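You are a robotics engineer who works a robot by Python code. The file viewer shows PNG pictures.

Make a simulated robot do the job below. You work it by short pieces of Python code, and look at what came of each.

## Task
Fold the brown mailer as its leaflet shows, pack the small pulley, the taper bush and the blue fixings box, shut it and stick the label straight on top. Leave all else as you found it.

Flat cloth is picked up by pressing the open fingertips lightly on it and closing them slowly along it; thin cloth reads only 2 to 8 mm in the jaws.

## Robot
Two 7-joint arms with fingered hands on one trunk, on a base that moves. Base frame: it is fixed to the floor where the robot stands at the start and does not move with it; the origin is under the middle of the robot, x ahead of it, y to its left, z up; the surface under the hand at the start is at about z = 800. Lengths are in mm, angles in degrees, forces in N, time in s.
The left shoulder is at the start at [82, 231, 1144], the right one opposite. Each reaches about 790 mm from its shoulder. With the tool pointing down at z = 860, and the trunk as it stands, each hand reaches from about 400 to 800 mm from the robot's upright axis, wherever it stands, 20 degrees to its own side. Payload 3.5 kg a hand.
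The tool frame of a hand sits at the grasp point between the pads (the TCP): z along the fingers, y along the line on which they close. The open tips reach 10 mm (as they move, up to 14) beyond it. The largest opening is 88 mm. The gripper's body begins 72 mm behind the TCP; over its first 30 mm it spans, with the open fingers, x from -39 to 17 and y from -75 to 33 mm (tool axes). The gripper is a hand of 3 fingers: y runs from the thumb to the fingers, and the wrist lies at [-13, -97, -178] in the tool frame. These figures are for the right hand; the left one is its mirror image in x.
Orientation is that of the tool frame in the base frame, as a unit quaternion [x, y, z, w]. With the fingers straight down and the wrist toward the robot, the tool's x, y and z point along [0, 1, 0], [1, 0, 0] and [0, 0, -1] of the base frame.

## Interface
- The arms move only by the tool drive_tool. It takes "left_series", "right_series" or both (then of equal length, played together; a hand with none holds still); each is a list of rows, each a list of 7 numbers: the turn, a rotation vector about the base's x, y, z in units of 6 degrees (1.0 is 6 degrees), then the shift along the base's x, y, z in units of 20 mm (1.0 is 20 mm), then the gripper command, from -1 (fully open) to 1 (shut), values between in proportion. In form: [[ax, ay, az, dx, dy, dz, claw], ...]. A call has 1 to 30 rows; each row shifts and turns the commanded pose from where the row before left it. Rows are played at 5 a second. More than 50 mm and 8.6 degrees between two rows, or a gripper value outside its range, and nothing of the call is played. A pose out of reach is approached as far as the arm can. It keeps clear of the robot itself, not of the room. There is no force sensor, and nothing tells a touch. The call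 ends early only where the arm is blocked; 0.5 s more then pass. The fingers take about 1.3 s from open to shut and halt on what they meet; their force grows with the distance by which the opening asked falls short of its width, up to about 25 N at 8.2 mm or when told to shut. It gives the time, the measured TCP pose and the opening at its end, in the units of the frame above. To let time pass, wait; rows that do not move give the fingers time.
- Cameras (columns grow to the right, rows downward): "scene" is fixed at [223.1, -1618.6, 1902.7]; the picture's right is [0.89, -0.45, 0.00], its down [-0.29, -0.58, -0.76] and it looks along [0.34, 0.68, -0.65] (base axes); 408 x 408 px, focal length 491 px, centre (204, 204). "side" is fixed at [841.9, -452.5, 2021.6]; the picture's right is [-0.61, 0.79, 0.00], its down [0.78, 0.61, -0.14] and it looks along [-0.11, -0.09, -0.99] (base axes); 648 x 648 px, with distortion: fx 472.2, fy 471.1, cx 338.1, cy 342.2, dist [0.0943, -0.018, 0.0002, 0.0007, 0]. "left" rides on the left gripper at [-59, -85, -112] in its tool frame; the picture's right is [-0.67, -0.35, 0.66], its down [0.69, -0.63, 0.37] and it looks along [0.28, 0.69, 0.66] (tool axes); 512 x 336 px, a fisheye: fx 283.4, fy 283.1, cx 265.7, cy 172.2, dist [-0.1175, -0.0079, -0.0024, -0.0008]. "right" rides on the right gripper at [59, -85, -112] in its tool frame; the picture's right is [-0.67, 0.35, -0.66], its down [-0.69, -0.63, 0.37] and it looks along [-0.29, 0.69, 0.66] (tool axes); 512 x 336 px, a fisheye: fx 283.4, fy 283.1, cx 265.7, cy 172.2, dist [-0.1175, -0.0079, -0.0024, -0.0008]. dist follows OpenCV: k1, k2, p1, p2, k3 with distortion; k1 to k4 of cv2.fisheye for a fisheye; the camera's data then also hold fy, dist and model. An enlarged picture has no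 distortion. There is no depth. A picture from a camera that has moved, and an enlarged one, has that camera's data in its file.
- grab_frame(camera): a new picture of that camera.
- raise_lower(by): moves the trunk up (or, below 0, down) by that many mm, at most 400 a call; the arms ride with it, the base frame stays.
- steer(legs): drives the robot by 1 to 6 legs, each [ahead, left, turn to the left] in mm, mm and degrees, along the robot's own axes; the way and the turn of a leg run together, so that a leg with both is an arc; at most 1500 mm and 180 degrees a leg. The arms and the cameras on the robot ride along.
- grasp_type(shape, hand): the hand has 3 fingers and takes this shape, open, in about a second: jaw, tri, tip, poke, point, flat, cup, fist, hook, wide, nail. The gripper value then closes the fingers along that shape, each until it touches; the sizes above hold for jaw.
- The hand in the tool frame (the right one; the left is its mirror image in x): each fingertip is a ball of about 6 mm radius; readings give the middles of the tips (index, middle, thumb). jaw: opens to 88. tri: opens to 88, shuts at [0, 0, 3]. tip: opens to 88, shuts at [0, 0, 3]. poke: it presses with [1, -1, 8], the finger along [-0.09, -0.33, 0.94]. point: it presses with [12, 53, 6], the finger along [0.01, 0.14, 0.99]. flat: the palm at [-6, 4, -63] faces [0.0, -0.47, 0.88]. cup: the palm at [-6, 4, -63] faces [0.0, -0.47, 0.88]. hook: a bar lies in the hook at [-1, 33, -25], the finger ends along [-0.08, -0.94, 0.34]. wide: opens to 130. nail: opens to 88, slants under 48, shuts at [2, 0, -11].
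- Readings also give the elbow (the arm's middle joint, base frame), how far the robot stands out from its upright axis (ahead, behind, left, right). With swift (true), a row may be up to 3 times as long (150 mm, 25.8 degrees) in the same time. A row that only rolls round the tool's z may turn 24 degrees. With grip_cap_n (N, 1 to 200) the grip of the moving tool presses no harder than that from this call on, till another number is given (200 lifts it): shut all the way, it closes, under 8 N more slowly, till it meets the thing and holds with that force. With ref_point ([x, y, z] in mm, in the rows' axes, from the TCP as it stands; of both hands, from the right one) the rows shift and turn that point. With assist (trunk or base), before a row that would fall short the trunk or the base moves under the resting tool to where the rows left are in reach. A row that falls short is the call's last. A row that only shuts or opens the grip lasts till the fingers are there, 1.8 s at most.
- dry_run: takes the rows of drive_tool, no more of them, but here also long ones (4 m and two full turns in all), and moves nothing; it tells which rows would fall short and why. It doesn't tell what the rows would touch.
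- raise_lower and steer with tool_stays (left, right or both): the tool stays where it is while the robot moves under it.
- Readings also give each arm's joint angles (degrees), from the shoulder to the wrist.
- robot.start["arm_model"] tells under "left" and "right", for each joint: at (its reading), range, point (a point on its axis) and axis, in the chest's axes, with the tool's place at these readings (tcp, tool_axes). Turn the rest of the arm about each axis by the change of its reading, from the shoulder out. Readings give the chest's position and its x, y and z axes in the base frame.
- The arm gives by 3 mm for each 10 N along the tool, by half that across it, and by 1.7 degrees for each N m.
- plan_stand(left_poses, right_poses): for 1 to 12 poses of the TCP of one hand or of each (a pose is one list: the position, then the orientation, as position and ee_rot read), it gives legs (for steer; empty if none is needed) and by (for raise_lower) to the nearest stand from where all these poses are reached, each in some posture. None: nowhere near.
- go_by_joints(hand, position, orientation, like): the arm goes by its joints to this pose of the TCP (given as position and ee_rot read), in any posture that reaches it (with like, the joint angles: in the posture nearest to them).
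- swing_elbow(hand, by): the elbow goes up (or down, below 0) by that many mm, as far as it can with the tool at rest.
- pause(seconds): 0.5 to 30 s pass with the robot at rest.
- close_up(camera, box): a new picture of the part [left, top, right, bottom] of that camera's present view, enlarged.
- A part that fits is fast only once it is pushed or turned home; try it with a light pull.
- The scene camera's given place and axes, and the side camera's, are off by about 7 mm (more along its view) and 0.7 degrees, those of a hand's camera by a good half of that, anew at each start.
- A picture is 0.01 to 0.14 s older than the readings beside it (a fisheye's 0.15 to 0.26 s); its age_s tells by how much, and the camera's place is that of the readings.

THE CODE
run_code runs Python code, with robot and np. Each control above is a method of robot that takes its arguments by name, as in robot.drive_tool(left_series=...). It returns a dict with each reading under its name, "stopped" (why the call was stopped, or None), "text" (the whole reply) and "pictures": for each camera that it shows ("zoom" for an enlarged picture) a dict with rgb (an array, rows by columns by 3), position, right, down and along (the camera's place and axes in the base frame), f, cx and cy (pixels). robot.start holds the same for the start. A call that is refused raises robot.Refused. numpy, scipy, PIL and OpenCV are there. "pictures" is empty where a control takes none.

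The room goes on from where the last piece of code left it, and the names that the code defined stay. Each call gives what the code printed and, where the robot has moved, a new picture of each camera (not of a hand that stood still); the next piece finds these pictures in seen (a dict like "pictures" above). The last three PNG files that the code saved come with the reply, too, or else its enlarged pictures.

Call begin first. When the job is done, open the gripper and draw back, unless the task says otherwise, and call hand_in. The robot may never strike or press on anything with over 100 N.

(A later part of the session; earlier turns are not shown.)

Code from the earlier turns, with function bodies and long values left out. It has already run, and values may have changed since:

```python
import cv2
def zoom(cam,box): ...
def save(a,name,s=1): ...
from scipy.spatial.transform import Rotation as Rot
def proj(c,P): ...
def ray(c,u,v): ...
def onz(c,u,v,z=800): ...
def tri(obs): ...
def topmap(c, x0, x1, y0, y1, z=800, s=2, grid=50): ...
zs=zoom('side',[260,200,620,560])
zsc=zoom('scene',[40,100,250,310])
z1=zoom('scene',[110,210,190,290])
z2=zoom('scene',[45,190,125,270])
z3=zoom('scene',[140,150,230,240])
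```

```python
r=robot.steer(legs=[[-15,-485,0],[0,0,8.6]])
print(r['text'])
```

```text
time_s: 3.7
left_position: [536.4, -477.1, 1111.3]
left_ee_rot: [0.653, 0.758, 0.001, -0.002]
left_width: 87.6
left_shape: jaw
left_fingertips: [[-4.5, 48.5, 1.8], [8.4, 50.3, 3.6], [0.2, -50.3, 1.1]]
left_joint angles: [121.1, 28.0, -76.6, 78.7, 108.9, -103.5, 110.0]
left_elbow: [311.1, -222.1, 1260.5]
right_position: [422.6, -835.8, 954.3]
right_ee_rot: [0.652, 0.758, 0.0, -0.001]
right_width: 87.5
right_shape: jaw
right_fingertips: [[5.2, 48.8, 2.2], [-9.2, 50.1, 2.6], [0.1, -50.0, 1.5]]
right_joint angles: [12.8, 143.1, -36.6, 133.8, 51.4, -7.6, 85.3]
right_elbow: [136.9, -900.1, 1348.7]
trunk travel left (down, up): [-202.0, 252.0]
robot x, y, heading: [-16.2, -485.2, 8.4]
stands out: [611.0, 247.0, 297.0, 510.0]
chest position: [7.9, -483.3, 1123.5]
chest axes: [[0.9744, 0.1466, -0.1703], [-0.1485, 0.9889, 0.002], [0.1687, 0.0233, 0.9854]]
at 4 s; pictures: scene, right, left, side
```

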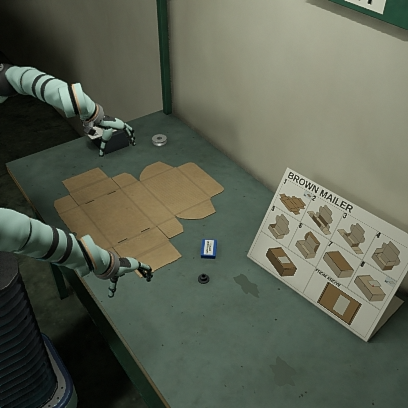

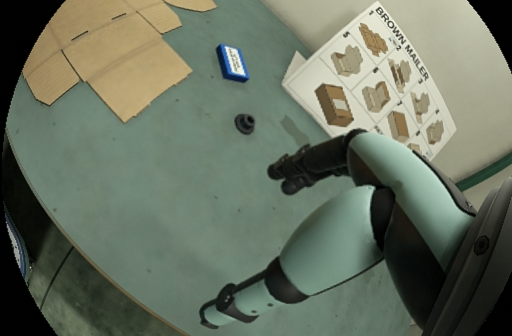

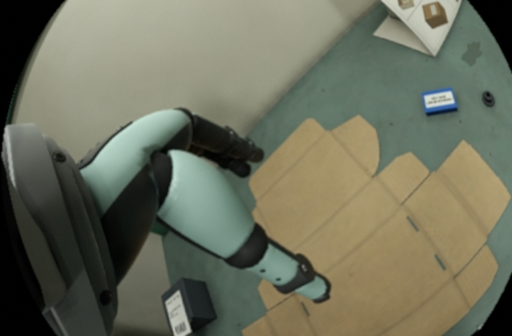

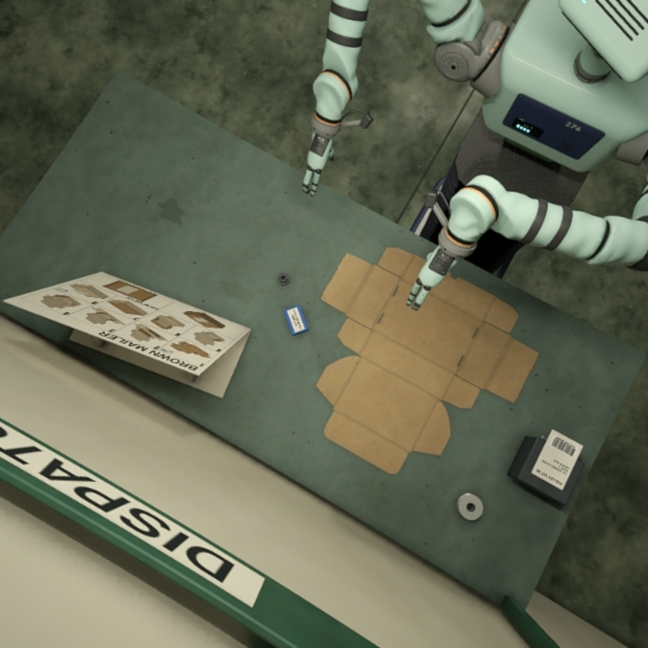

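```python
W0=np.array([524.5,-403.5,800.]); WR=Rot.from_euler('z',8.6,degrees=True)
R0=Rot.from_matrix(np.array([[0,1,0],[1,0,0],[0,0,-1.]]).T)
def w2b(p): return WR.apply(np.asarray(p,float))+W0
def b2w(p): return WR.inv().apply(np.asarray(p,float)-W0)
def ori(yaw=0,pitch=0,roll=0,spin=0):
    return Rot.from_euler('z',yaw,degrees=True)*Rot.from_euler('y',-pitch,degrees=True)*Rot.from_euler('x',roll,degrees=True)*Rot.from_euler('z',spin,degrees=True)*R0
ST={'last':r}
H={'L':'left','R':'right'}
def meas(h,r=None):
    r=r or ST['last']; return b2w(r[H[h]+'_position']), WR.inv()*Rot.from_quat(r[H[h]+'_ee_rot'])
def tips(h,r=None):
    r=r or ST['last']; p,R=meas(h,r); return p+R.apply(np.array(r[H[h]+'_fingertips']))
CMD={h:list(meas(h))+[-1.] for h in 'LR'}
def sync(hs='LR'):
    for h in hs: CMD[h][0],CMD[h][1]=meas(h)
def eul(R):
    a=(R*R0.inv()).as_euler('ZYX',degrees=True); return np.array([a[0],-a[1],a[2]])
np.set_printoptions(precision=1,suppress=True,linewidth=160)
def show(hs='LR'):
    r=ST['last']
    for h in hs:
        p,R=meas(h); print(h,'p',p,'ypr',eul(R),'err',p-CMD[h][0],'aerr %.1f'%np.degrees((R*CMD[h][1].inv()).magnitude()),'w',r[H[h]+'_width'],r[H[h]+'_shape'],'tips',tips(h).round(1).tolist(),'q',np.round(r[H[h]+'_joint angles']).astype(int).tolist())
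def mkrows(paths,step=25,astep=7,nmin=1):
    # paths: {h:[(p,R,g),...]} equal number of waypoints, None entries keep
    cur={h:list(CMD[h]) for h in paths}; rows={h:[] for h in paths}; poses={h:[] for h in paths}
    K=max(len(v) for v in paths.values())
    for k in range(K):
        tg={}; n=nmin
        for h in paths:
            wp=paths[h][k] if k<len(paths[h]) else (None,None,None)
            wp=tuple(wp)+(None,)*(3-len(wp))
            p=cur[h][0] if wp[0] is None else np.asarray(wp[0],float); R=cur[h][1] if wp[1] is None else wp[1]; g=cur[h][2] if wp[2] is None else wp[2]
            tg[h]=(p,R,g)
            n=max(n,int(np.ceil(np.linalg.norm(p-cur[h][0])/step-1e-6)),int(np.ceil(np.degrees((R*cur[h][1].inv()).magnitude())/astep-1e-6)))
        for h in paths:
            p,R,g=tg[h]; rv=(R*cur[h][1].inv()).as_rotvec()/n; dp=(p-cur[h][0])/n
            for i in range(n):
                gi=cur[h][2]+(g-cur[h][2])*(i+1)/n
                rows[h].append(list(np.degrees(WR.apply(rv))/6)+list(WR.apply(dp)/20)+[float(np.clip(gi,-1,1))])
                poses[h].append([cur[h][0]+dp*(i+1),Rot.from_rotvec(rv*(i+1))*cur[h][1],gi])
            cur[h]=[p,R,g]
    return rows,poses
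def go(L=None,R=None,step=25,astep=7,nmin=1,dry=False,quiet=False,**kw):
    paths={}
    for h,v in (('L',L),('R',R)):
        if v is not None: paths[h]=v if isinstance(v,list) else [v]
    rows,poses=mkrows(paths,step,astep,nmin)
    N=len(next(iter(rows.values())))
    if dry:
        r=robot.dry_run(**{H[h]+'_series':[[float(x) for x in q] for q in rows[h][:30]] for h in rows}); print(N,r['text']); return r
    for s in range(0,N,30):
        r=robot.drive_tool(**{H[h]+'_series':[[float(x) for x in q] for q in rows[h][s:s+30]] for h in rows},**kw)
        ST['last']=r
        for h in rows: CMD[h]=list(poses[h][min(s+30,N)-1])
        if r['stopped']:
            print('STOPPED',r['stopped']); sync(''.join(rows)); show(''.join(rows)); raise RuntimeError('stopped')
    if not quiet: show(''.join(rows))
    return r
def shape(h,s):
    r=robot.grasp_type(shape=s,hand=H[h]); ST['last']=r; CMD[h][2]=-1.; return r
show()
go(L=([-60,150,220],ori()),R=([-60,-150,150],ori()),dry=True)
```

```text
L p [  0.8 -74.6 311.3] ypr [-0.1 -0.1  0.2] err [0. 0. 0.] aerr 0.0 w 87.6 jaw tips [[49.3, -79.1, 309.4], [51.1, -66.2, 307.7], [-49.5, -74.3, 310.3]] q [121, 28, -77, 79, 109, -104, 110]
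R p [-165.4 -412.2  154.3] ypr [-0.  -0.1  0.1] err [0. 0. 0.] aerr 0.0 w 87.5 jaw tips [[-116.6, -407.0, 152.0], [-115.3, -421.4, 151.6], [-215.4, -412.1, 152.9]] q [13, 143, -37, 134, 51, -8, 85]
12 every row is in reach
left fingertips at the last pose, as now bent (base frame): [[491.0, -261.0, 1020.0], [490.0, -247.0, 1019.0], [392.0, -271.0, 1021.0]]
right fingertips at the last pose, as now bent (base frame): [[533.0, -547.0, 949.0], [536.0, -560.0, 948.0], [436.0, -567.0, 950.0]]
at 4 s; pictures: scene, side
```

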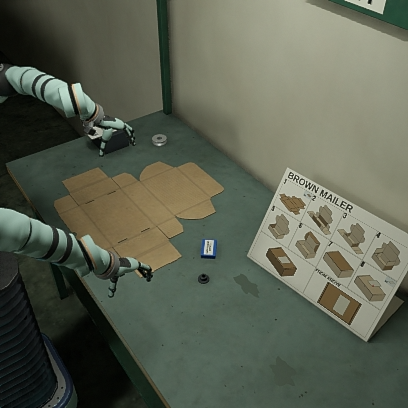

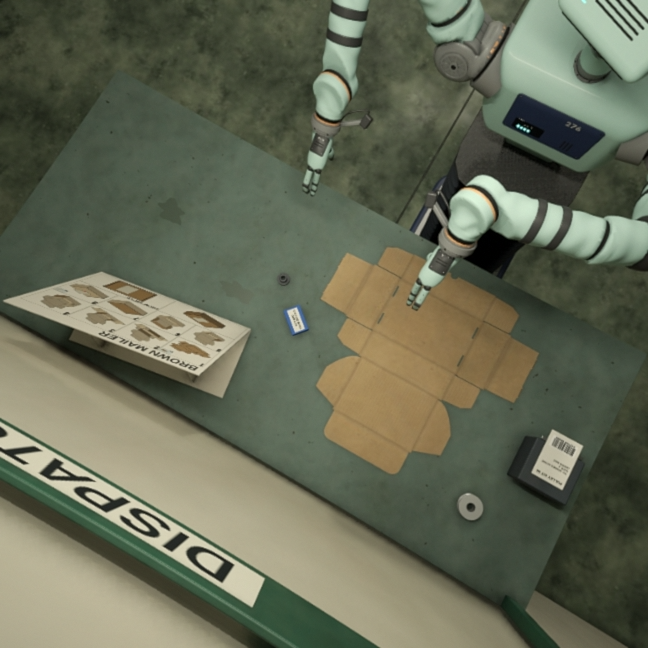

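```python
def wc(c):
    c=dict(c); c['position']=b2w(c['position'])
    for k in ('right','down','along'): c[k]=WR.inv().apply(np.asarray(c[k],float))
    return c
def grab(cam):
    r=robot.grab_frame(camera=cam); return wc(r['pictures'][cam])
CAL=[]
def snap():
    robot.pause(seconds=0.6)
    for h in 'LR':
        c=grab(H[h]); CAL.append((h,c,meas(h)))
go(L=([-120,330,200],ori()),R=([-120,-330,160],ori()))
snap()
ZS=wc(zoom('side',[305,235,555,485])); ZC=wc(zoom('scene',[45,125,235,315]))
save(topmap(ZS,-200,420,-320,320,z=3,s=2),'a.png')
```

```text
L p [-120.5  331.   201.5] ypr [-0.  -0.  -0.2] err [-0.5  1.   1.5] aerr 0.2 w 87.6 jaw tips [[-72.0, 326.5, 199.7], [-70.2, 339.4, 197.9], [-170.8, 331.2, 200.4]] q [86, 111, -74, 137, 91, -64, 74]
R p [-121.4 -327.2  161.3] ypr [-0.  -0.1 -0.1] err [-1.4  2.8  1.3] aerr 0.1 w 87.5 jaw tips [[-72.6, -322.0, 159.0], [-71.3, -336.4, 158.6], [-171.4, -327.1, 159.9]] q [-4, 133, -1, 133, 74, -34, 86]
at 9 s; pictures: scene, right, left, side, a.png
```

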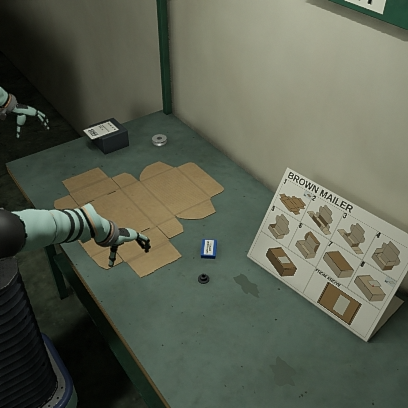

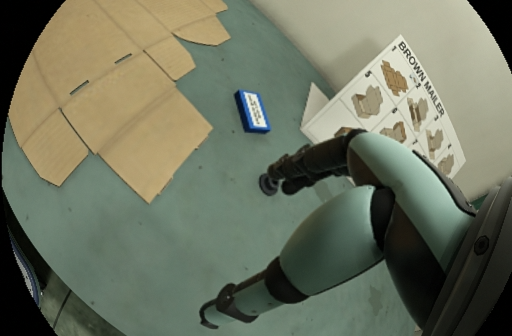

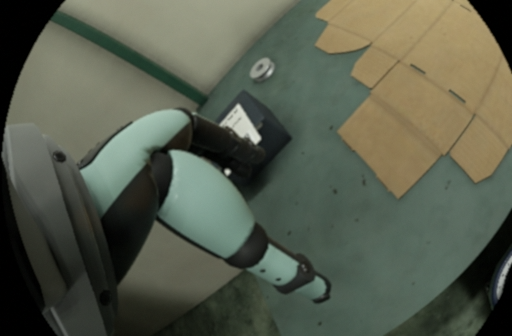

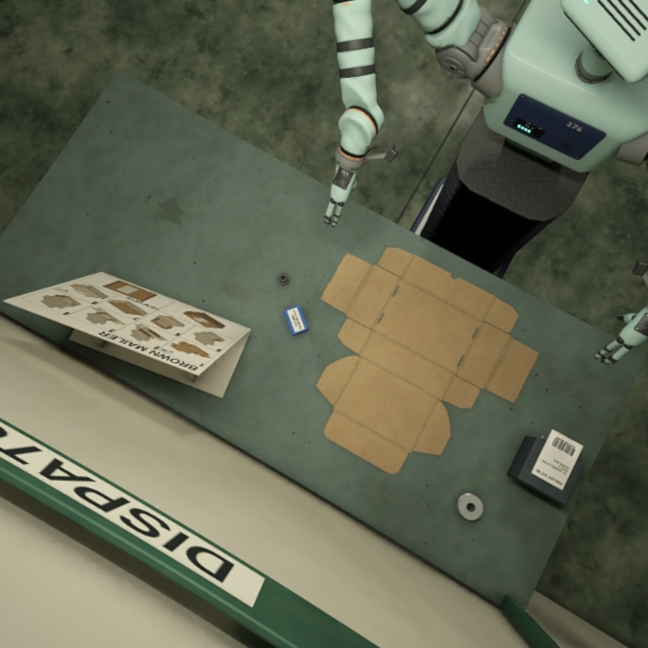

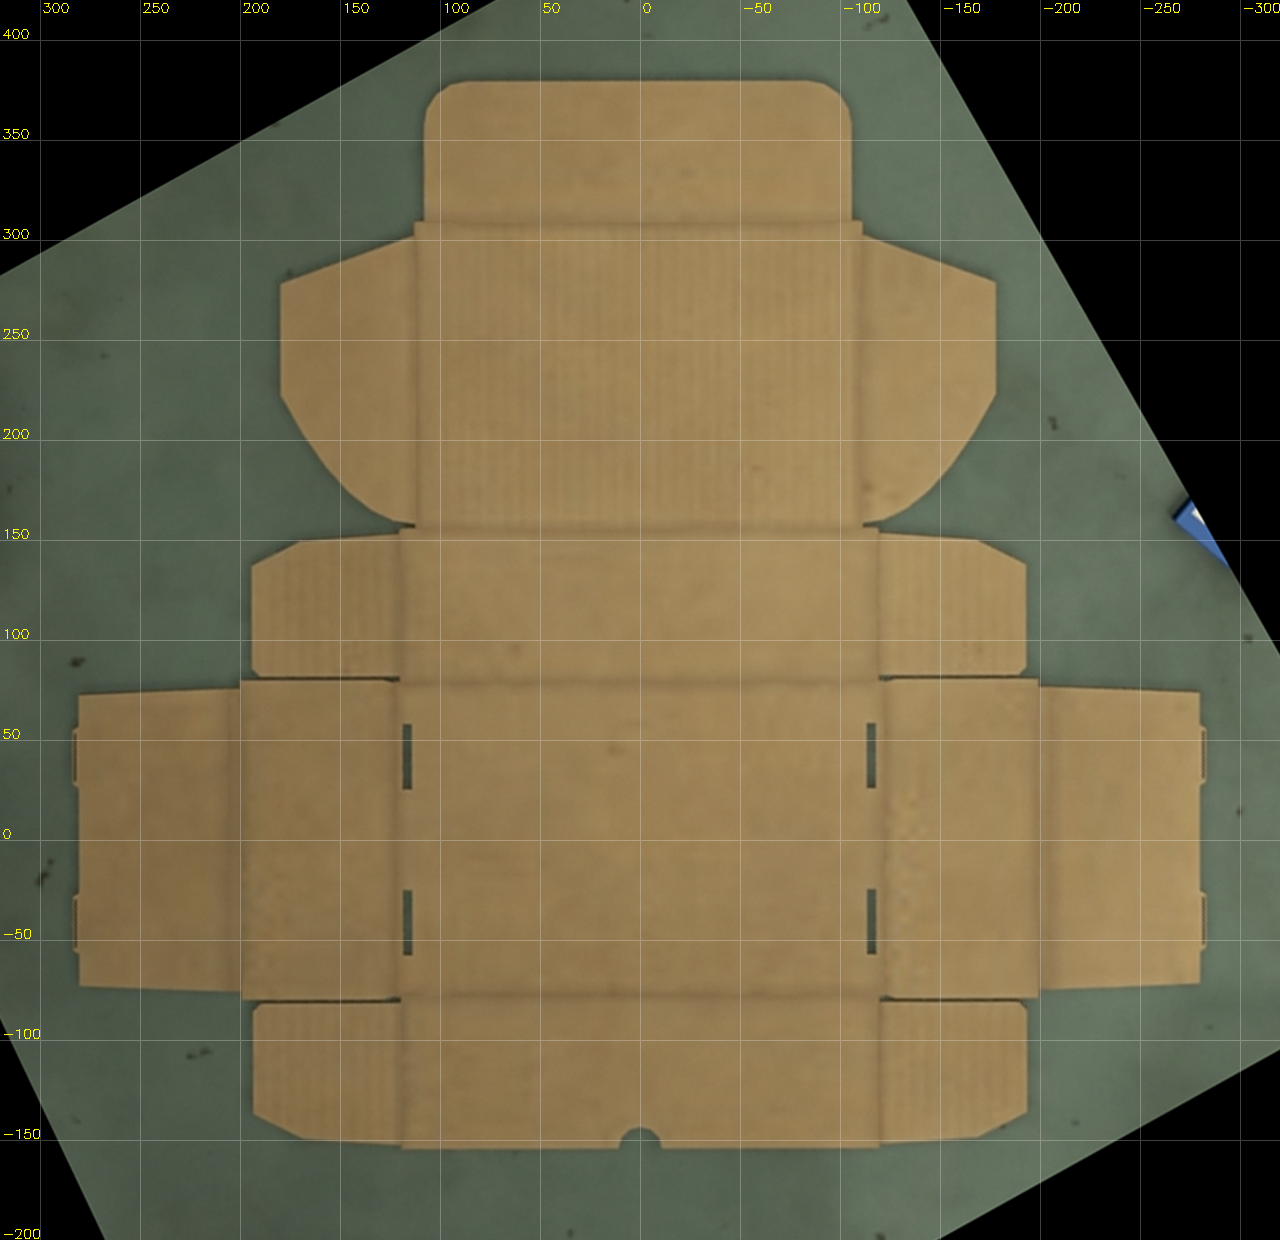

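```python
FT=[]
def snap2():
    snap()
    for h in 'LR':
        t=tips(h); 
        for cam,c0,sz in (('side',SIDE,60),('scene',SCENE,45)):
            uv=proj(c0,t.mean(0)); n=c0['rgb'].shape[0]
            b=np.clip(uv-sz,0,n-2*sz)
            FT.append((h,cam,wc(zoom(cam,[b[0],b[1],b[0]+2*sz,b[1]+2*sz])),t,meas(h)))
SIDE=grab('side'); SCENE=grab('scene')
go(L=([-60,170,130],ori(-20)),R=([-60,-170,110],ori(20))); snap2()
go(L=([60,150,120],ori(-70)),R=([60,-150,120],ori(70))); snap2()
go(L=([0,200,150],ori(0,-20)),R=([0,-200,150],ori(0,-20))); snap2()
```

```text
L p [-61.6 169.3 132.6] ypr [-20.2   0.   -0.2] err [-1.6 -0.7  2.6] aerr 0.3 w 87.6 jaw tips [[-17.6, 148.3, 130.8], [-11.5, 159.8, 129.0], [-108.7, 186.9, 131.5]] q [85, 76, -76, 127, 77, -69, 81]
R p [ -62.9 -167.7  111.8] ypr [19.6 -0.   0. ] err [-2.9  2.3  1.8] aerr 0.4 w 87.5 jaw tips [[-18.7, -146.4, 109.6], [-12.6, -159.5, 109.2], [-110.0, -184.4, 110.3]] q [-64, 146, 64, 118, 70, -44, 85]
L p [-32.  165.2 128.4] ypr [-32.6   0.1  -0.2] err [-92.   15.2   8.4] aerr 37.4 w 87.6 jaw tips [[6.5, 135.3, 126.7], [15.0, 145.2, 124.9], [-74.2, 192.5, 127.2]] q [84, 74, -75, 117, 83, -58, 55]
R p [ -48.7 -167.3  113.9] ypr [26.4 -0.1  0.1] err [-108.7  -17.3   -6.1] aerr 43.6 w 87.5 jaw tips [[-7.3, -141.0, 111.7], [0.3, -153.3, 111.2], [-93.5, -189.4, 112.4]] q [-66, 147, 65, 113, 76, -38, 69]
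L p [-52.6 183.9 141.5] ypr [-7.2 -7.1  1.9] err [-52.6 -16.1  -8.5] aerr 15.1 w 87.6 jaw tips [[-5.6, 173.5, 133.6], [-2.4, 186.2, 132.0], [-102.2, 190.4, 146.6]] q [92, 72, -81, 122, 88, -80, 92]
R p [ -64.4 -181.8  123.1] ypr [ 7.4 -5.5 -1.6] err [-64.4  18.2 -26.9] aerr 16.5 w 87.5 jaw tips [[-17.1, -170.5, 116.0], [-14.0, -184.6, 115.9], [-113.9, -188.2, 126.4]] q [-66, 147, 70, 116, 83, -59, 92]
at 15 s; pictures: scene, right, left, side, 051_zoom.png, 052_zoom.png, 053_zoom.png
```

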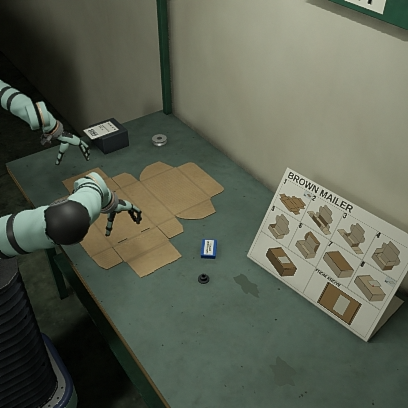

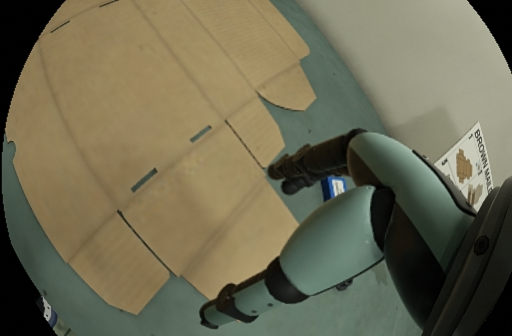

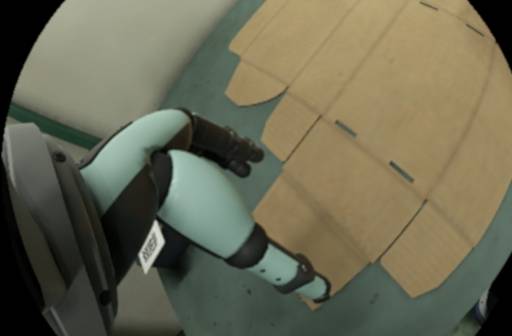

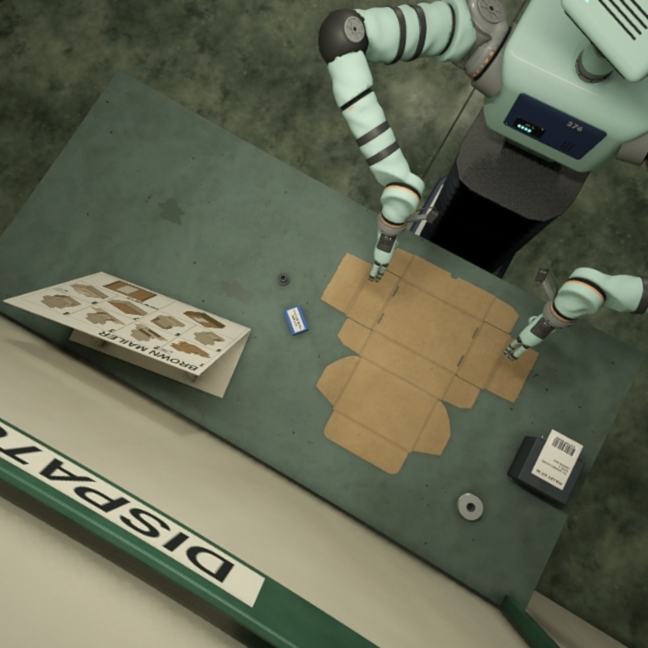

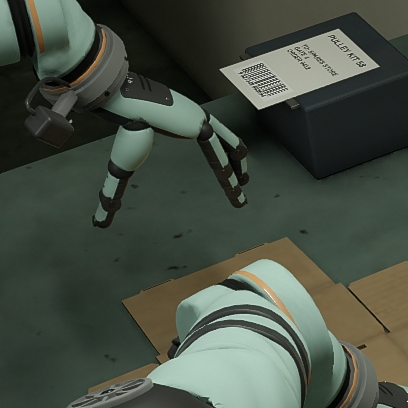

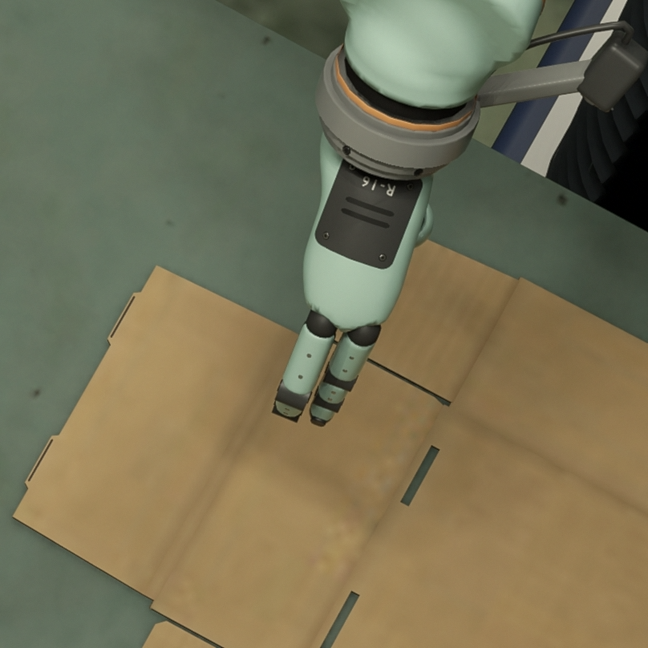

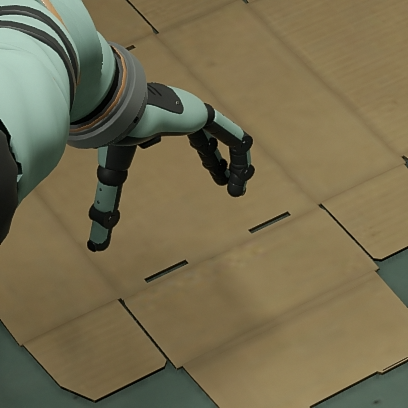

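```python
print(ST['last']['text']); print(ST['last'].keys())
AM=robot.start['arm_model']
def fk(h,q,full=False):
    m=AM[H[h]]; Rr=np.eye(3); t=np.zeros(3); pts=[]; axs=[]
    for i in range(7):
        a=np.array(m['axis'][i]); a/=np.linalg.norm(a); p=np.array(m['point'][i])
        pts.append(Rr@p+t); axs.append(Rr@a)
        Ri=Rot.from_rotvec(a*np.radians(q[i]-m['at'][i])).as_matrix()
        t=t+Rr@(p-Ri@p); Rr=Rr@Ri
    P=Rr@np.array(m['tcp'])+t; M=Rr@np.array(m['tool_axes']).T
    return (P,M,np.array(pts),np.array(axs)) if full else (P,M)
def chest(r=None):
    r=r or ST['last']; return b2w(r['chest position']), WR.inv().as_matrix()@np.array(r['chest axes']).T
for h in 'LR':
    cp,cR=chest(); P,M,pts,_=fk(h,ST['last'][H[h]+'_joint angles'],True)
    print(cp+cR@P, meas(h)[0], (cp+pts@cR.T).round(0).tolist())
print(chest())
```

```text
time_s: 14.4
left_position: [445.0, -229.5, 941.5]
left_ee_rot: [0.698, 0.714, -0.033, -0.055]
left_width: 87.6
left_shape: jaw
left_fingertips: [[-4.5, 48.5, 1.8], [8.4, 50.3, 3.6], [0.2, -50.3, 1.1]]
left_joint angles: [92.4, 72.4, -81.2, 121.8, 88.2, -80.3, 92.5]
left_elbow: [201.4, 5.0, 1183.9]
right_position: [488.0, -592.9, 923.1]
right_ee_rot: [0.6, 0.798, -0.047, -0.018]
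right_width: 87.5
right_shape: jaw
right_fingertips: [[5.2, 48.8, 2.2], [-9.2, 50.1, 2.6], [0.1, -50.0, 1.5]]
right_joint angles: [-66.0, 146.9, 69.7, 116.2, 83.0, -59.4, 91.6]
right_elbow: [303.7, -860.3, 1236.9]
right hand out of reach, approached as far as the arm can: row 4 (row 4: joint 1, 2 at its end (1 is at the shoulder); short by 5.0 mm and 7.0 degrees)
left joints allow a turn about the tool's z of: [120.0, -100.0]
right joints allow a turn about the tool's z of: [0.0, -30.0]
trunk travel left (down, up): [-202.0, 252.0]
robot x, y, heading: [-16.2, -485.1, 8.4]
stands out: [562.0, 247.0, 520.0, 493.0]
chest position: [6.9, -481.3, 1126.7]
chest axes: [[0.9748, 0.1457, -0.1687], [-0.1478, 0.989, 0.0], [0.1668, 0.025, 0.9857]]
dict_keys(['stopped', 'text', 'time_s', 'left_position', 'left_ee_rot', 'left_width', 'left_shape', 'left_fingertips', 'left_joint angles', 'left_elbow', 'right_position', 'right_ee_rot', 'right_width', 'right_shape', 'right_fingertips', 'right_joint angles', 'right_elbow', 'right hand out of reach, approached as far as the arm can', "left joints allow a turn about the tool's z of", "right joints allow a turn about the tool's z of", 'trunk travel left (down, up)', 'robot x, y, heading', 'stands out', 'chest position', 'chest axes', 'pictures'])
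[-56.5 184.8 143.1] [-52.6 183.9 141.5] [[-487.0, 175.0, 321.0], [-464.0, 236.0, 337.0], [-409.0, 307.0, 352.0], [-258.0, 453.0, 384.0], [-199.0, 379.0, 369.0], [-130.0, 201.0, 332.0], [-102.0, 199.0, 284.0]]
[ -69.3 -181.3  125.6] [ -64.4 -181.8  123.1] [[-488.0, -171.0, 322.0], [-504.0, -235.0, 336.0], [-445.0, -294.0, 370.0], [-285.0, -417.0, 439.0], [-223.0, -354.0, 402.0], [-147.0, -199.0, 312.0], [-118.0, -196.0, 265.0]]
(array([-523.4,    0.5,  326.7]), array([[ 1. ,  0. ,  0.2],
       [-0. ,  1. , -0. ],
       [-0.2,  0. ,  1. ]]))
at 15 s; pictures: none, as the robot has not moved
```

```python
from scipy.optimize import least_squares
LIM=np.array(AM['left']['range'])
def ik(h,p,R,q0,ch=None,wq=0.02):
    cp,cR=ch or chest(); Pt=cR.T@(np.asarray(p,float)-cp); Mt=cR.T@R.as_matrix()
    q0=np.clip(np.array(q0,float),LIM[:,0]+1,LIM[:,1]-1)
    def f(q):
        P,M=fk(h,q); return np.r_[P-Pt,Rot.from_matrix(M@Mt.T).as_rotvec()*200,wq*(q-q0)]
    s=least_squares(f,q0,bounds=(LIM[:,0],LIM[:,1]),max_nfev=60)
    return s.x,np.linalg.norm(s.fun[:6])
def go(L=None,R=None,step=25,astep=7,nmin=1,dry=False,quiet=False,**kw):
    paths={}
    for h,v in (('L',L),('R',R)):
        if v is not None: paths[h]=v if isinstance(v,list) else [v]
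    rows,poses=mkrows(paths,step,astep,nmin)
    N=len(next(iter(rows.values())))
    if dry:
        r=robot.dry_run(**{H[h]+'_series':[[float(x) for x in q] for q in rows[h][:30]] for h in rows}); print(N,[l for l in r['text'].split('\n') if 'fingertips' not in l]); return r
    for s in range(0,N,30):
        r=robot.drive_tool(**{H[h]+'_series':[[float(x) for x in q] for q in rows[h][s:s+30]] for h in rows},**kw)
        ST['last']=r
        for h in rows: CMD[h]=list(poses[h][min(s+30,N)-1])
        odd=[k+': '+str(r[k]) for k in r if k not in NORMAL and 'allow a turn' not in k]
        if odd: print('NOTE',odd)
        if r['stopped'] or any('out of reach' in k or 'short' in k for k in odd):
            print('STOPPED',r['stopped']); show(''.join(rows)); sync(''.join(rows)); raise RuntimeError('stopped')
    if not quiet: show(''.join(rows))
    return r
NORMAL=set(robot.start.keys())
def goj(h,p,R,like=None):
    kw={} if like is None else {'like':[float(x) for x in like]}
    r=robot.go_by_joints(hand=H[h],position=[float(x) for x in w2b(p)],orientation=[float(x) for x in (WR*R).as_quat()],**kw)
    ST['last']=r; CMD[h][0]=np.array(p,float); CMD[h][1]=R; show(h); 
    if r['stopped']: print(r['stopped'])
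sync()
qL=ST['last']['left_joint angles']
print(fk('L',qL)[0],fk('R',qL)[0])
for p,o in [([-60,-170,200],ori(20)),([60,-150,120],ori(70)),([0,0,10],ori(0)),([0,0,10],ori(60)),([0,-280,10],ori(90)),([380,0,10],ori(0)),([-160,0,10],ori(0)),([-160,0,10],ori(0,40)),([-160,0,10],ori(90))]:
    q,e=ik('R',p,o,[60,70,-50,110,70,-60,80]); print(p,eul(o),q,round(e,1))
```

```text
[ 490.9  185.2 -102.3] [ 490.8 -182.4 -101.7]
[-60, -170, 200] [20. -0.  0.] [ 77.2  73.9 -54.2 124.9  92.2 -84.1  76.6] 0.0
[60, -150, 120] [70. -0.  0.] [ 67.8  43.4 -37.   72.6 113.  -88.5 -12.4] 0.0
[0, 0, 10] [ 0. -0.  0.] [ 70.4  26.2 -67.5  90.4  58.2 -96.3 107.5] 0.0
[0, 0, 10] [60. -0.  0.] [ 68.1  33.8 -62.1  83.9  82.7 -59.4  15.5] 0.0
[0, -280, 10] [90. -0.  0.] [  49.6   47.1  -25.3   66.4  123.9 -103.3  -45.5] 0.0
[380, 0, 10] [ 0. -0.  0.] [ 89.3   6.1 -93.4  11.2  75.5 -24.9  55.9] 174.3
[-160, 0, 10] [ 0. -0.  0.] [  57.6   25.2  -70.1  121.3   65.  -132.7  138.3] 0.0
[-160, 0, 10] [ 0. 40.  0.] [  32.7   19.8  -77.3  118.   -12.8 -115.9  118.3] 0.0
[-160, 0, 10] [90. -0.  0.] [ 61.1  41.9 -64.9 111.8  89.6 -64.2   2.5] 0.0
at 15 s; pictures: none, as the robot has not moved
```

```python
go(L=([-30,220,200],ori(-10)),R=([-30,-220,200],ori(10)))
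goj('R',[-30,-220,200],ori(10),like=[70,70,-50,115,85,-75,80])
snap2()
go(L=([60,170,120],ori(-70)),R=([60,-170,120],ori(70))); snap2()
```

```text
L p [-30.9 220.4 199.2] ypr [-10.2  -0.3   0.2] err [-0.9  0.4 -0.8] aerr 0.4 w 87.6 jaw tips [[16.0, 207.4, 197.1], [20.1, 219.8, 195.3], [-80.4, 229.5, 198.4]] q [94, 82, -75, 121, 91, -73, 78]
R p [ -30.1 -220.1  198.6] ypr [ 9.8 -0.1  0.3] err [-0.1 -0.1 -1.4] aerr 0.4 w 87.5 jaw tips [[17.1, -206.6, 196.3], [20.8, -220.6, 195.8], [-79.4, -228.5, 197.2]] q [-51, 139, 62, 112, 94, -51, 72]
R p [ -30.3 -221.7  200.8] ypr [ 9.8 -0.1 -0.1] err [-0.3 -1.7  0.8] aerr 0.2 w 87.5 jaw tips [[16.9, -208.2, 198.5], [20.6, -222.2, 198.1], [-79.6, -230.1, 199.4]] q [77, 78, -55, 120, 92, -84, 79]
L p [ 58.7 170.  118.7] ypr [-70.    0.1  -0. ] err [-1.3  0.  -1.3] aerr 0.1 w 87.6 jaw tips [[71.0, 122.9, 117.0], [83.8, 125.6, 115.2], [41.7, 217.4, 117.5]] q [79, 56, -63, 75, 128, -70, -22]
R p [  60.7 -171.8  120.3] ypr [70.1  0.3  0.3] err [ 0.7 -1.8  0.3] aerr 0.4 w 87.5 jaw tips [[72.4, -124.1, 118.4], [86.4, -127.8, 117.9], [43.6, -218.8, 118.5]] q [72, 51, -48, 74, 121, -80, -18]
at 23 s; pictures: scene, right, left, side, 069_zoom.png, 070_zoom.png, 071_zoom.png
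```

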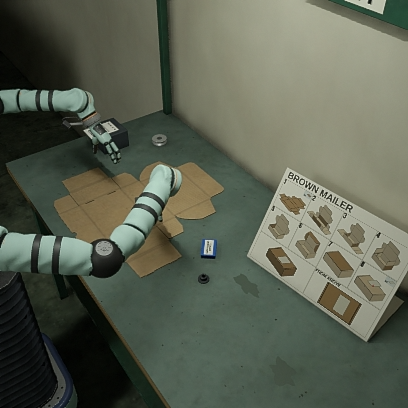

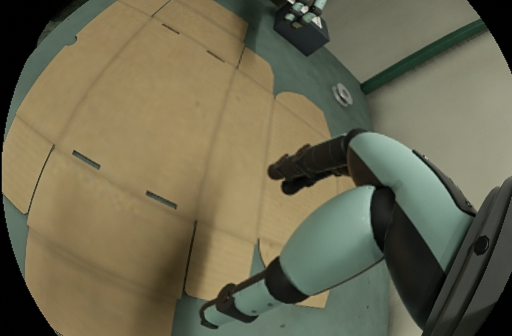

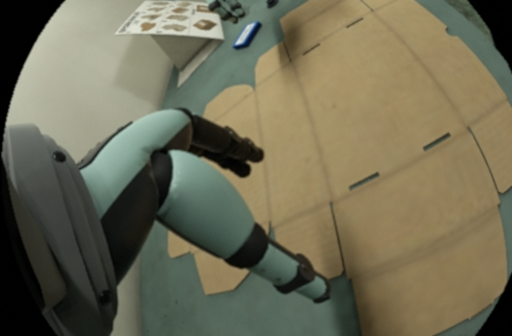

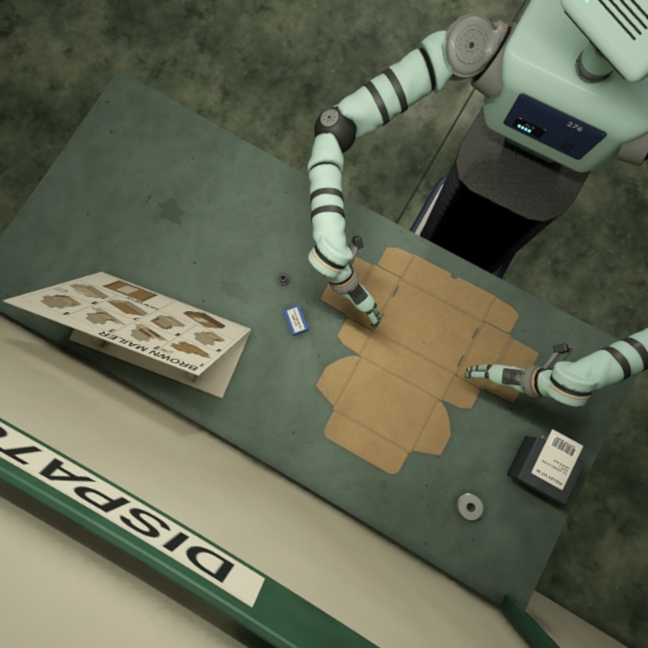

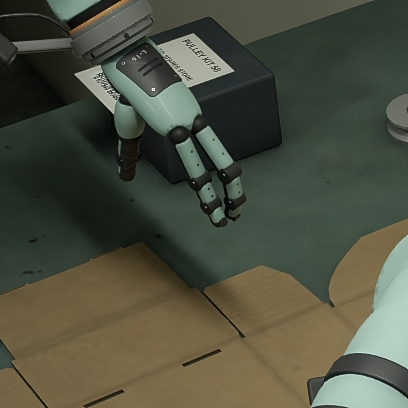

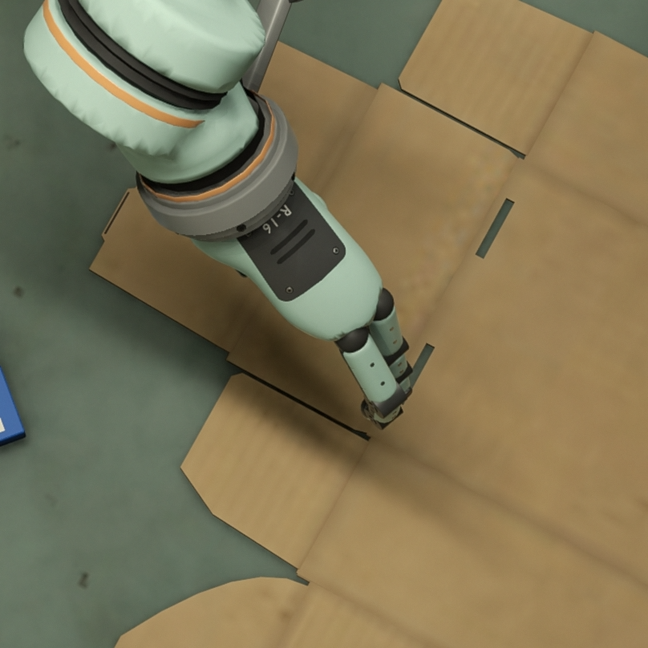

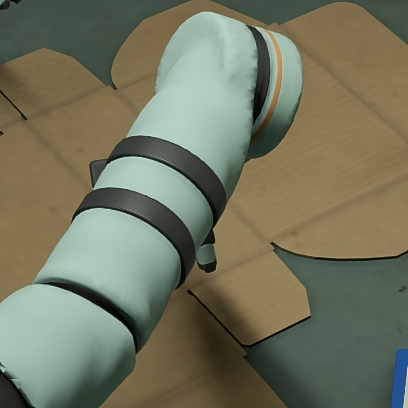

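```python
from scipy.ndimage import map_coordinates, gaussian_filter
TH=3.0
def mir(P): return [(a,-b) for a,b in P]
notch=[(-154.5+10.5*np.sin(a),10.5*np.cos(a)) for a in np.linspace(0,np.pi,7)]
earF=[(-81,119.5),(-81,190),(-85,193.5),(-137,193.5),(-149,170),(-152,119.5)]
earB=[(-a,b) for a,b in earF]
wing=[(158,112),(160,122),(166,134),(175,146),(186,157),(204,169),(223,179),(279,179),(302,112)]
tuck=[(309,107),(358,107),(369,104),(377,96),(380,85),(380,-85),(377,-96),(369,-104),(358,-107),(309,-107)]
sidew=[(-80,122.5),(-80,199.5),(80,199.5),(80,122.5)]
roll=[(-76,199.5),(-76,206),(76,206),(76,199.5)]
inner=[(-76,206),(-73,280.3),(-56,280.3),(-55,283.3),(-28,283.3),(-27,280.3),(27,280.3),(28,283.3),(55,283.3),(56,280.3),(73,280.3),(76,206)]
# name: parent, hinge point, axis (positive folds up/in), polygon
PAN={'base':(None,None,None,[(-78,122.5),(78,122.5),(78,-122.5),(-78,-122.5)]),
'F':('base',(-78,0),(0,1),[(-78,119.5),(-154.5,119.5)]+notch+[(-154.5,-119.5),(-78,-119.5)]),
'B':('base',(78,0),(0,-1),[(78,119.5),(155.5,119.5),(155.5,-119.5),(78,-119.5)]),
'lid':('B',(155.5,0),(0,-1),[(155.5,112),(309,112),(309,-112),(155.5,-112)]),
'T':('lid',(309,0),(0,-1),tuck)}
for s,n in ((1,'L'),(-1,'R')):
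    m=(lambda P:P) if s==1 else mir
    PAN['eF'+n]=('F',(0,s*119.5),(s,0),m(earF)); PAN['eB'+n]=('B',(0,s*119.5),(s,0),m(earB))
    PAN['w'+n]=('lid',(0,s*112),(s,0),m(wing)); PAN['S'+n]=('base',(0,s*122.5),(s,0),m(sidew))
    PAN['r'+n]=('S'+n,(0,s*199.5),(s,0),m(roll)); PAN['i'+n]=('r'+n,(0,s*206),(s,0),m(inner))
SLOTS=[[(a*25.5,b*114),(a*57.5,b*114),(a*57.5,b*118.5),(a*25.5,b*118.5)] for a in (1,-1) for b in (1,-1)]
BOX={'u':0.,'v':0.,'z':0.,'yaw':0.,'s':1.,'px':0.,'py':0.}
for k in PAN: 
    if k!='base': BOX[k]=0.
def frames(b):
    F={}; s=b['s']
    M=np.eye(4); M[:3,:3]=Rot.from_euler('ZYX',[b['yaw'],b['py'],b['px']],degrees=True).as_matrix()*s; M[:3,3]=[b['u'],b['v'],b['z']+TH/2]; F['base']=M
    for k,(par,hp,ax,_) in PAN.items():
        if par is None: continue
        Rm=Rot.from_rotvec(np.radians(b[k])*np.array([ax[0],ax[1],0.])).as_matrix(); p=np.array([hp[0],hp[1],0.])
        M=np.eye(4); M[:3,:3]=Rm; M[:3,3]=p-Rm@p; F[k]=F[par]@M
    return F
def pp(b,k,pts,w=0.,F=None):
    F=F or frames(b); P=np.atleast_2d(np.array(pts,float))
    if P.shape[1]==2: P=np.c_[P,np.full(len(P),w)]
    return P@F[k][:3,:3].T+F[k][:3,3]
def dens(P,d=8,closed=True):
    P=np.array(P,float); out=[]
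    for i in range(len(P)-(0 if closed else 1)):
        a,b=P[i],P[(i+1)%len(P)]; n=max(1,int(np.linalg.norm(b-a)/d))
        out+=[a+(b-a)*j/n for j in range(n)]
    return np.array(out)
def overlay(c,b=None,s=1,keys=None,w=0.,pts=None,crop=None):
    b=b or BOX; im=cv2.resize(c['rgb'],None,fx=s,fy=s,interpolation=cv2.INTER_CUBIC); F=frames(b)
    for k in (keys if keys is not None else PAN):
        polys=[PAN[k][3]]+(SLOTS if k=='base' else [])
        for P in polys:
            uv=(proj(c,pp(b,k,dens(P),w,F))+0.5)*s-0.5
            if np.abs(uv).max()>9000: continue
            cv2.polylines(im,[np.round(uv*8).astype(np.int32)],True,(255,40,40) if k[0] not in 'ei' else (40,255,255),1,cv2.LINE_AA,3)
    if pts is not None:
        for q in (proj(c,np.atleast_2d(pts))+0.5)*s-0.5: cv2.circle(im,tuple(int(round(x)) for x in q),3,(255,255,0),1)
    return im
COR={k:np.zeros(6) for k in ('side','scene','left','right')}
def corr(c,x):
    c=dict(c); M=np.array([c['right'],c['down'],c['along']]).T
    U,_,Vt=np.linalg.svd(M); M=U@Vt
    c['position']=c['position']+M@x[3:]; M=M@Rot.from_rotvec(np.radians(x[:3])).as_matrix()
    c['right'],c['down'],c['along']=M.T; return c
# free outline edges of the flat blank
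def outline():
    E=[]
    def add(P):
        for a,b in zip(P[:-1],P[1:]):
            a=np.array(a,float);b=np.array(b,float);L=np.linalg.norm(b-a)
            if L<14: continue
            t=(b-a)/L
            for d in np.arange(5,L-4,7): E.append((a+t*d,np.array([t[1],-t[0]])))
    for m in (lambda P:P, mir):
        add(m([(-154.5,12),(-154.5,119)])); add(m(earF[2:])); add(m(earB[2:5])); add(m(wing[4:])); add(m(tuck[:2])); add(m([(380,0),(380,85)]))
        add(m([(-76,206),(-73,280.3),(-57,280.3)])); add(m([(76,206),(73,280.3),(57,280.3)])); add(m([(-26,280.3),(26,280.3)]))
    allp=[np.array(v[3],np.float32) for v in PAN.values()]
    out=[]
    for p,n in E:
        if any(cv2.pointPolygonTest(P,tuple(map(float,p+2*n)),False)>0 for P in allp): n=-n
        out.append((p,n))
    return np.array([o[0] for o in out]),np.array([o[1] for o in out])
EP,EN=outline()
def brown(c):
    a=c['rgb'].astype(float); return a[...,0]-a[...,1]
def findedges(c,b,rng):
    P=pp(b,'base',EP,TH/2); P2=pp(b,'base',EP+EN,TH/2); T=pp(b,'base',EP+EN[:,::-1]*[1,-1],TH/2)
    uv=proj(c,P); t=proj(c,T)-uv; t/=np.linalg.norm(t,axis=1)[:,None]+1e-9; n=t[:,::-1]*[1,-1]; n*=np.sign(((proj(c,P2)-uv)*n).sum(1))[:,None]
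    a=c['rgb'].astype(float); Hh,Ww=a.shape[:2]; res=[]
    ss=np.arange(-rng,rng+.01,.25)
    for i in range(len(P)):
        if not(rng+3<uv[i,0]<Ww-rng-3 and rng+3<uv[i,1]<Hh-rng-3): continue
        q=uv[i]+ss[:,None]*n[i]; r_=map_coordinates(a[...,0],q[:,::-1].T,order=1); g=map_coordinates(a[...,1],q[:,::-1].T,order=1)
        if not(r_[0]-g[0]>15 and r_[-1]-g[-1]<-4 and 45<g[-1]<140 and r_[0]>90): continue
        d=np.convolve(-np.gradient(r_),np.hanning(9),'same'); j=np.argmax(d)
        res.append((i,q[j],n[i]))
    return res
views=[('side',ZS),('scene',ZC)]+[(H[h],c) for h,c,m in CAL]
names=['side','scene','left','right']
x=np.r_[0,0,0,0,1,np.zeros(24)]
def unpack(x):
    b=dict(BOX); b.update(u=x[0],v=x[1],z=x[2],yaw=x[3],s=x[4]); return b,{n:x[5+6*i:11+6*i] for i,n in enumerate(names)}
for rng in (14,10,6,4):
    b,C=unpack(x); obs=[findedges(corr(c,C[n]),b,rng*(1.5 if n=='scene' else 1)) for n,c in views]
    def f(x):
        b,C=unpack(x); P=pp(b,'base',EP,TH/2); out=[]
        for (n,c),o in zip(views,obs):
            if not o: continue
            I=[a[0] for a in o]; out.append(((proj(corr(c,C[n]),P[I])-np.array([a[1] for a in o]))*np.array([a[2] for a in o])).sum(1)*0.5)
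        for n in names: out.append(C[n]/(np.array([.7]*3+[7]*3)*(0.6 if n in('left','right') else 1)))
        return np.concatenate(out)
    s=least_squares(f,x,loss='soft_l1',x_scale='jac'); x=s.x; print(rng,[len(o) for o in obs],np.median(np.abs(s.fun))*2)
b,C=unpack(x); print(x[:5].round(4).tolist()); print({k:v.round(2).tolist() for k,v in C.items()})
```

```text
14 [212, 135, 71, 71, 77, 80, 67, 82, 75, 79, 95, 104, 66, 69] 0.2511183504482588
10 [212, 169, 74, 76, 87, 80, 76, 79, 79, 85, 99, 116, 68, 72] 0.23785566829900764
6 [212, 168, 79, 84, 94, 90, 95, 100, 81, 88, 106, 135, 77, 75] 0.2448087221984117
4 [212, 168, 81, 86, 97, 95, 103, 107, 85, 90, 111, 140, 82, 77] 0.2490481729300608
[-5.8068, -3.6426, 5.4488, 0.4288, 1.0013]
{'side': [0.07, -0.05, -0.29, 0.26, -5.26, -7.16], 'scene': [-0.15, 0.23, 0.06, 4.0, -1.31, -2.67], 'left': [-0.23, 0.04, -0.12, -2.03, 4.26, -6.51], 'right': [0.05, 0.22, -0.34, 3.32, -7.56, 1.67]}
at 23 s; pictures: none, as the robot has not moved
```

```python
COR.update(C); BOX.update(b)
def tile(ims,n):
    h=max(i.shape[0] for i in ims); w=max(i.shape[1] for i in ims)
    ims=[np.pad(i,((0,h-i.shape[0]),(0,w-i.shape[1]),(0,0))) for i in ims]
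    while len(ims)%n: ims.append(np.zeros_like(ims[0]))
    return np.vstack([np.hstack(ims[i:i+n]) for i in range(0,len(ims),n)])
def cropat(c,P,half,s,pts=None,keys=[],b=None):
    uv=proj(c,P); c2=dict(c); x0=int(uv[0]-half); y0=int(uv[1]-half)
    im=np.pad(c['rgb'],((600,600),(600,600),(0,0)))[max(y0+600,0):y0+600+2*half,max(x0+600,0):x0+600+2*half]
    c2['rgb']=im; c2['cx']=c['cx']-x0; c2['cy']=c['cy']-y0
    return overlay(c2,b,s,keys=keys,pts=pts)
ims=[]
for h,cam,c,t,m in FT:
    if cam=='scene' and h=='R' and len(ims)>14: continue
    cc=corr(c,COR[cam]); ims.append(cropat(cc,t[:2].mean(0) if cam=='side' else t[[0,2]].mean(0),50 if cam=='side' else 100,4 if cam=='side' else 2,pts=t))
save(tile(ims[:12],4),'a.png')
ims=[]
for h,c,m in CAL[-2:]:
    ims.append(overlay(corr(c,COR[H[h]]),s=2,pts=tips(h),w=1.5))
save(tile(ims,1),'b.png')
```

```text
at 23 s; pictures: a.png, b.png
```

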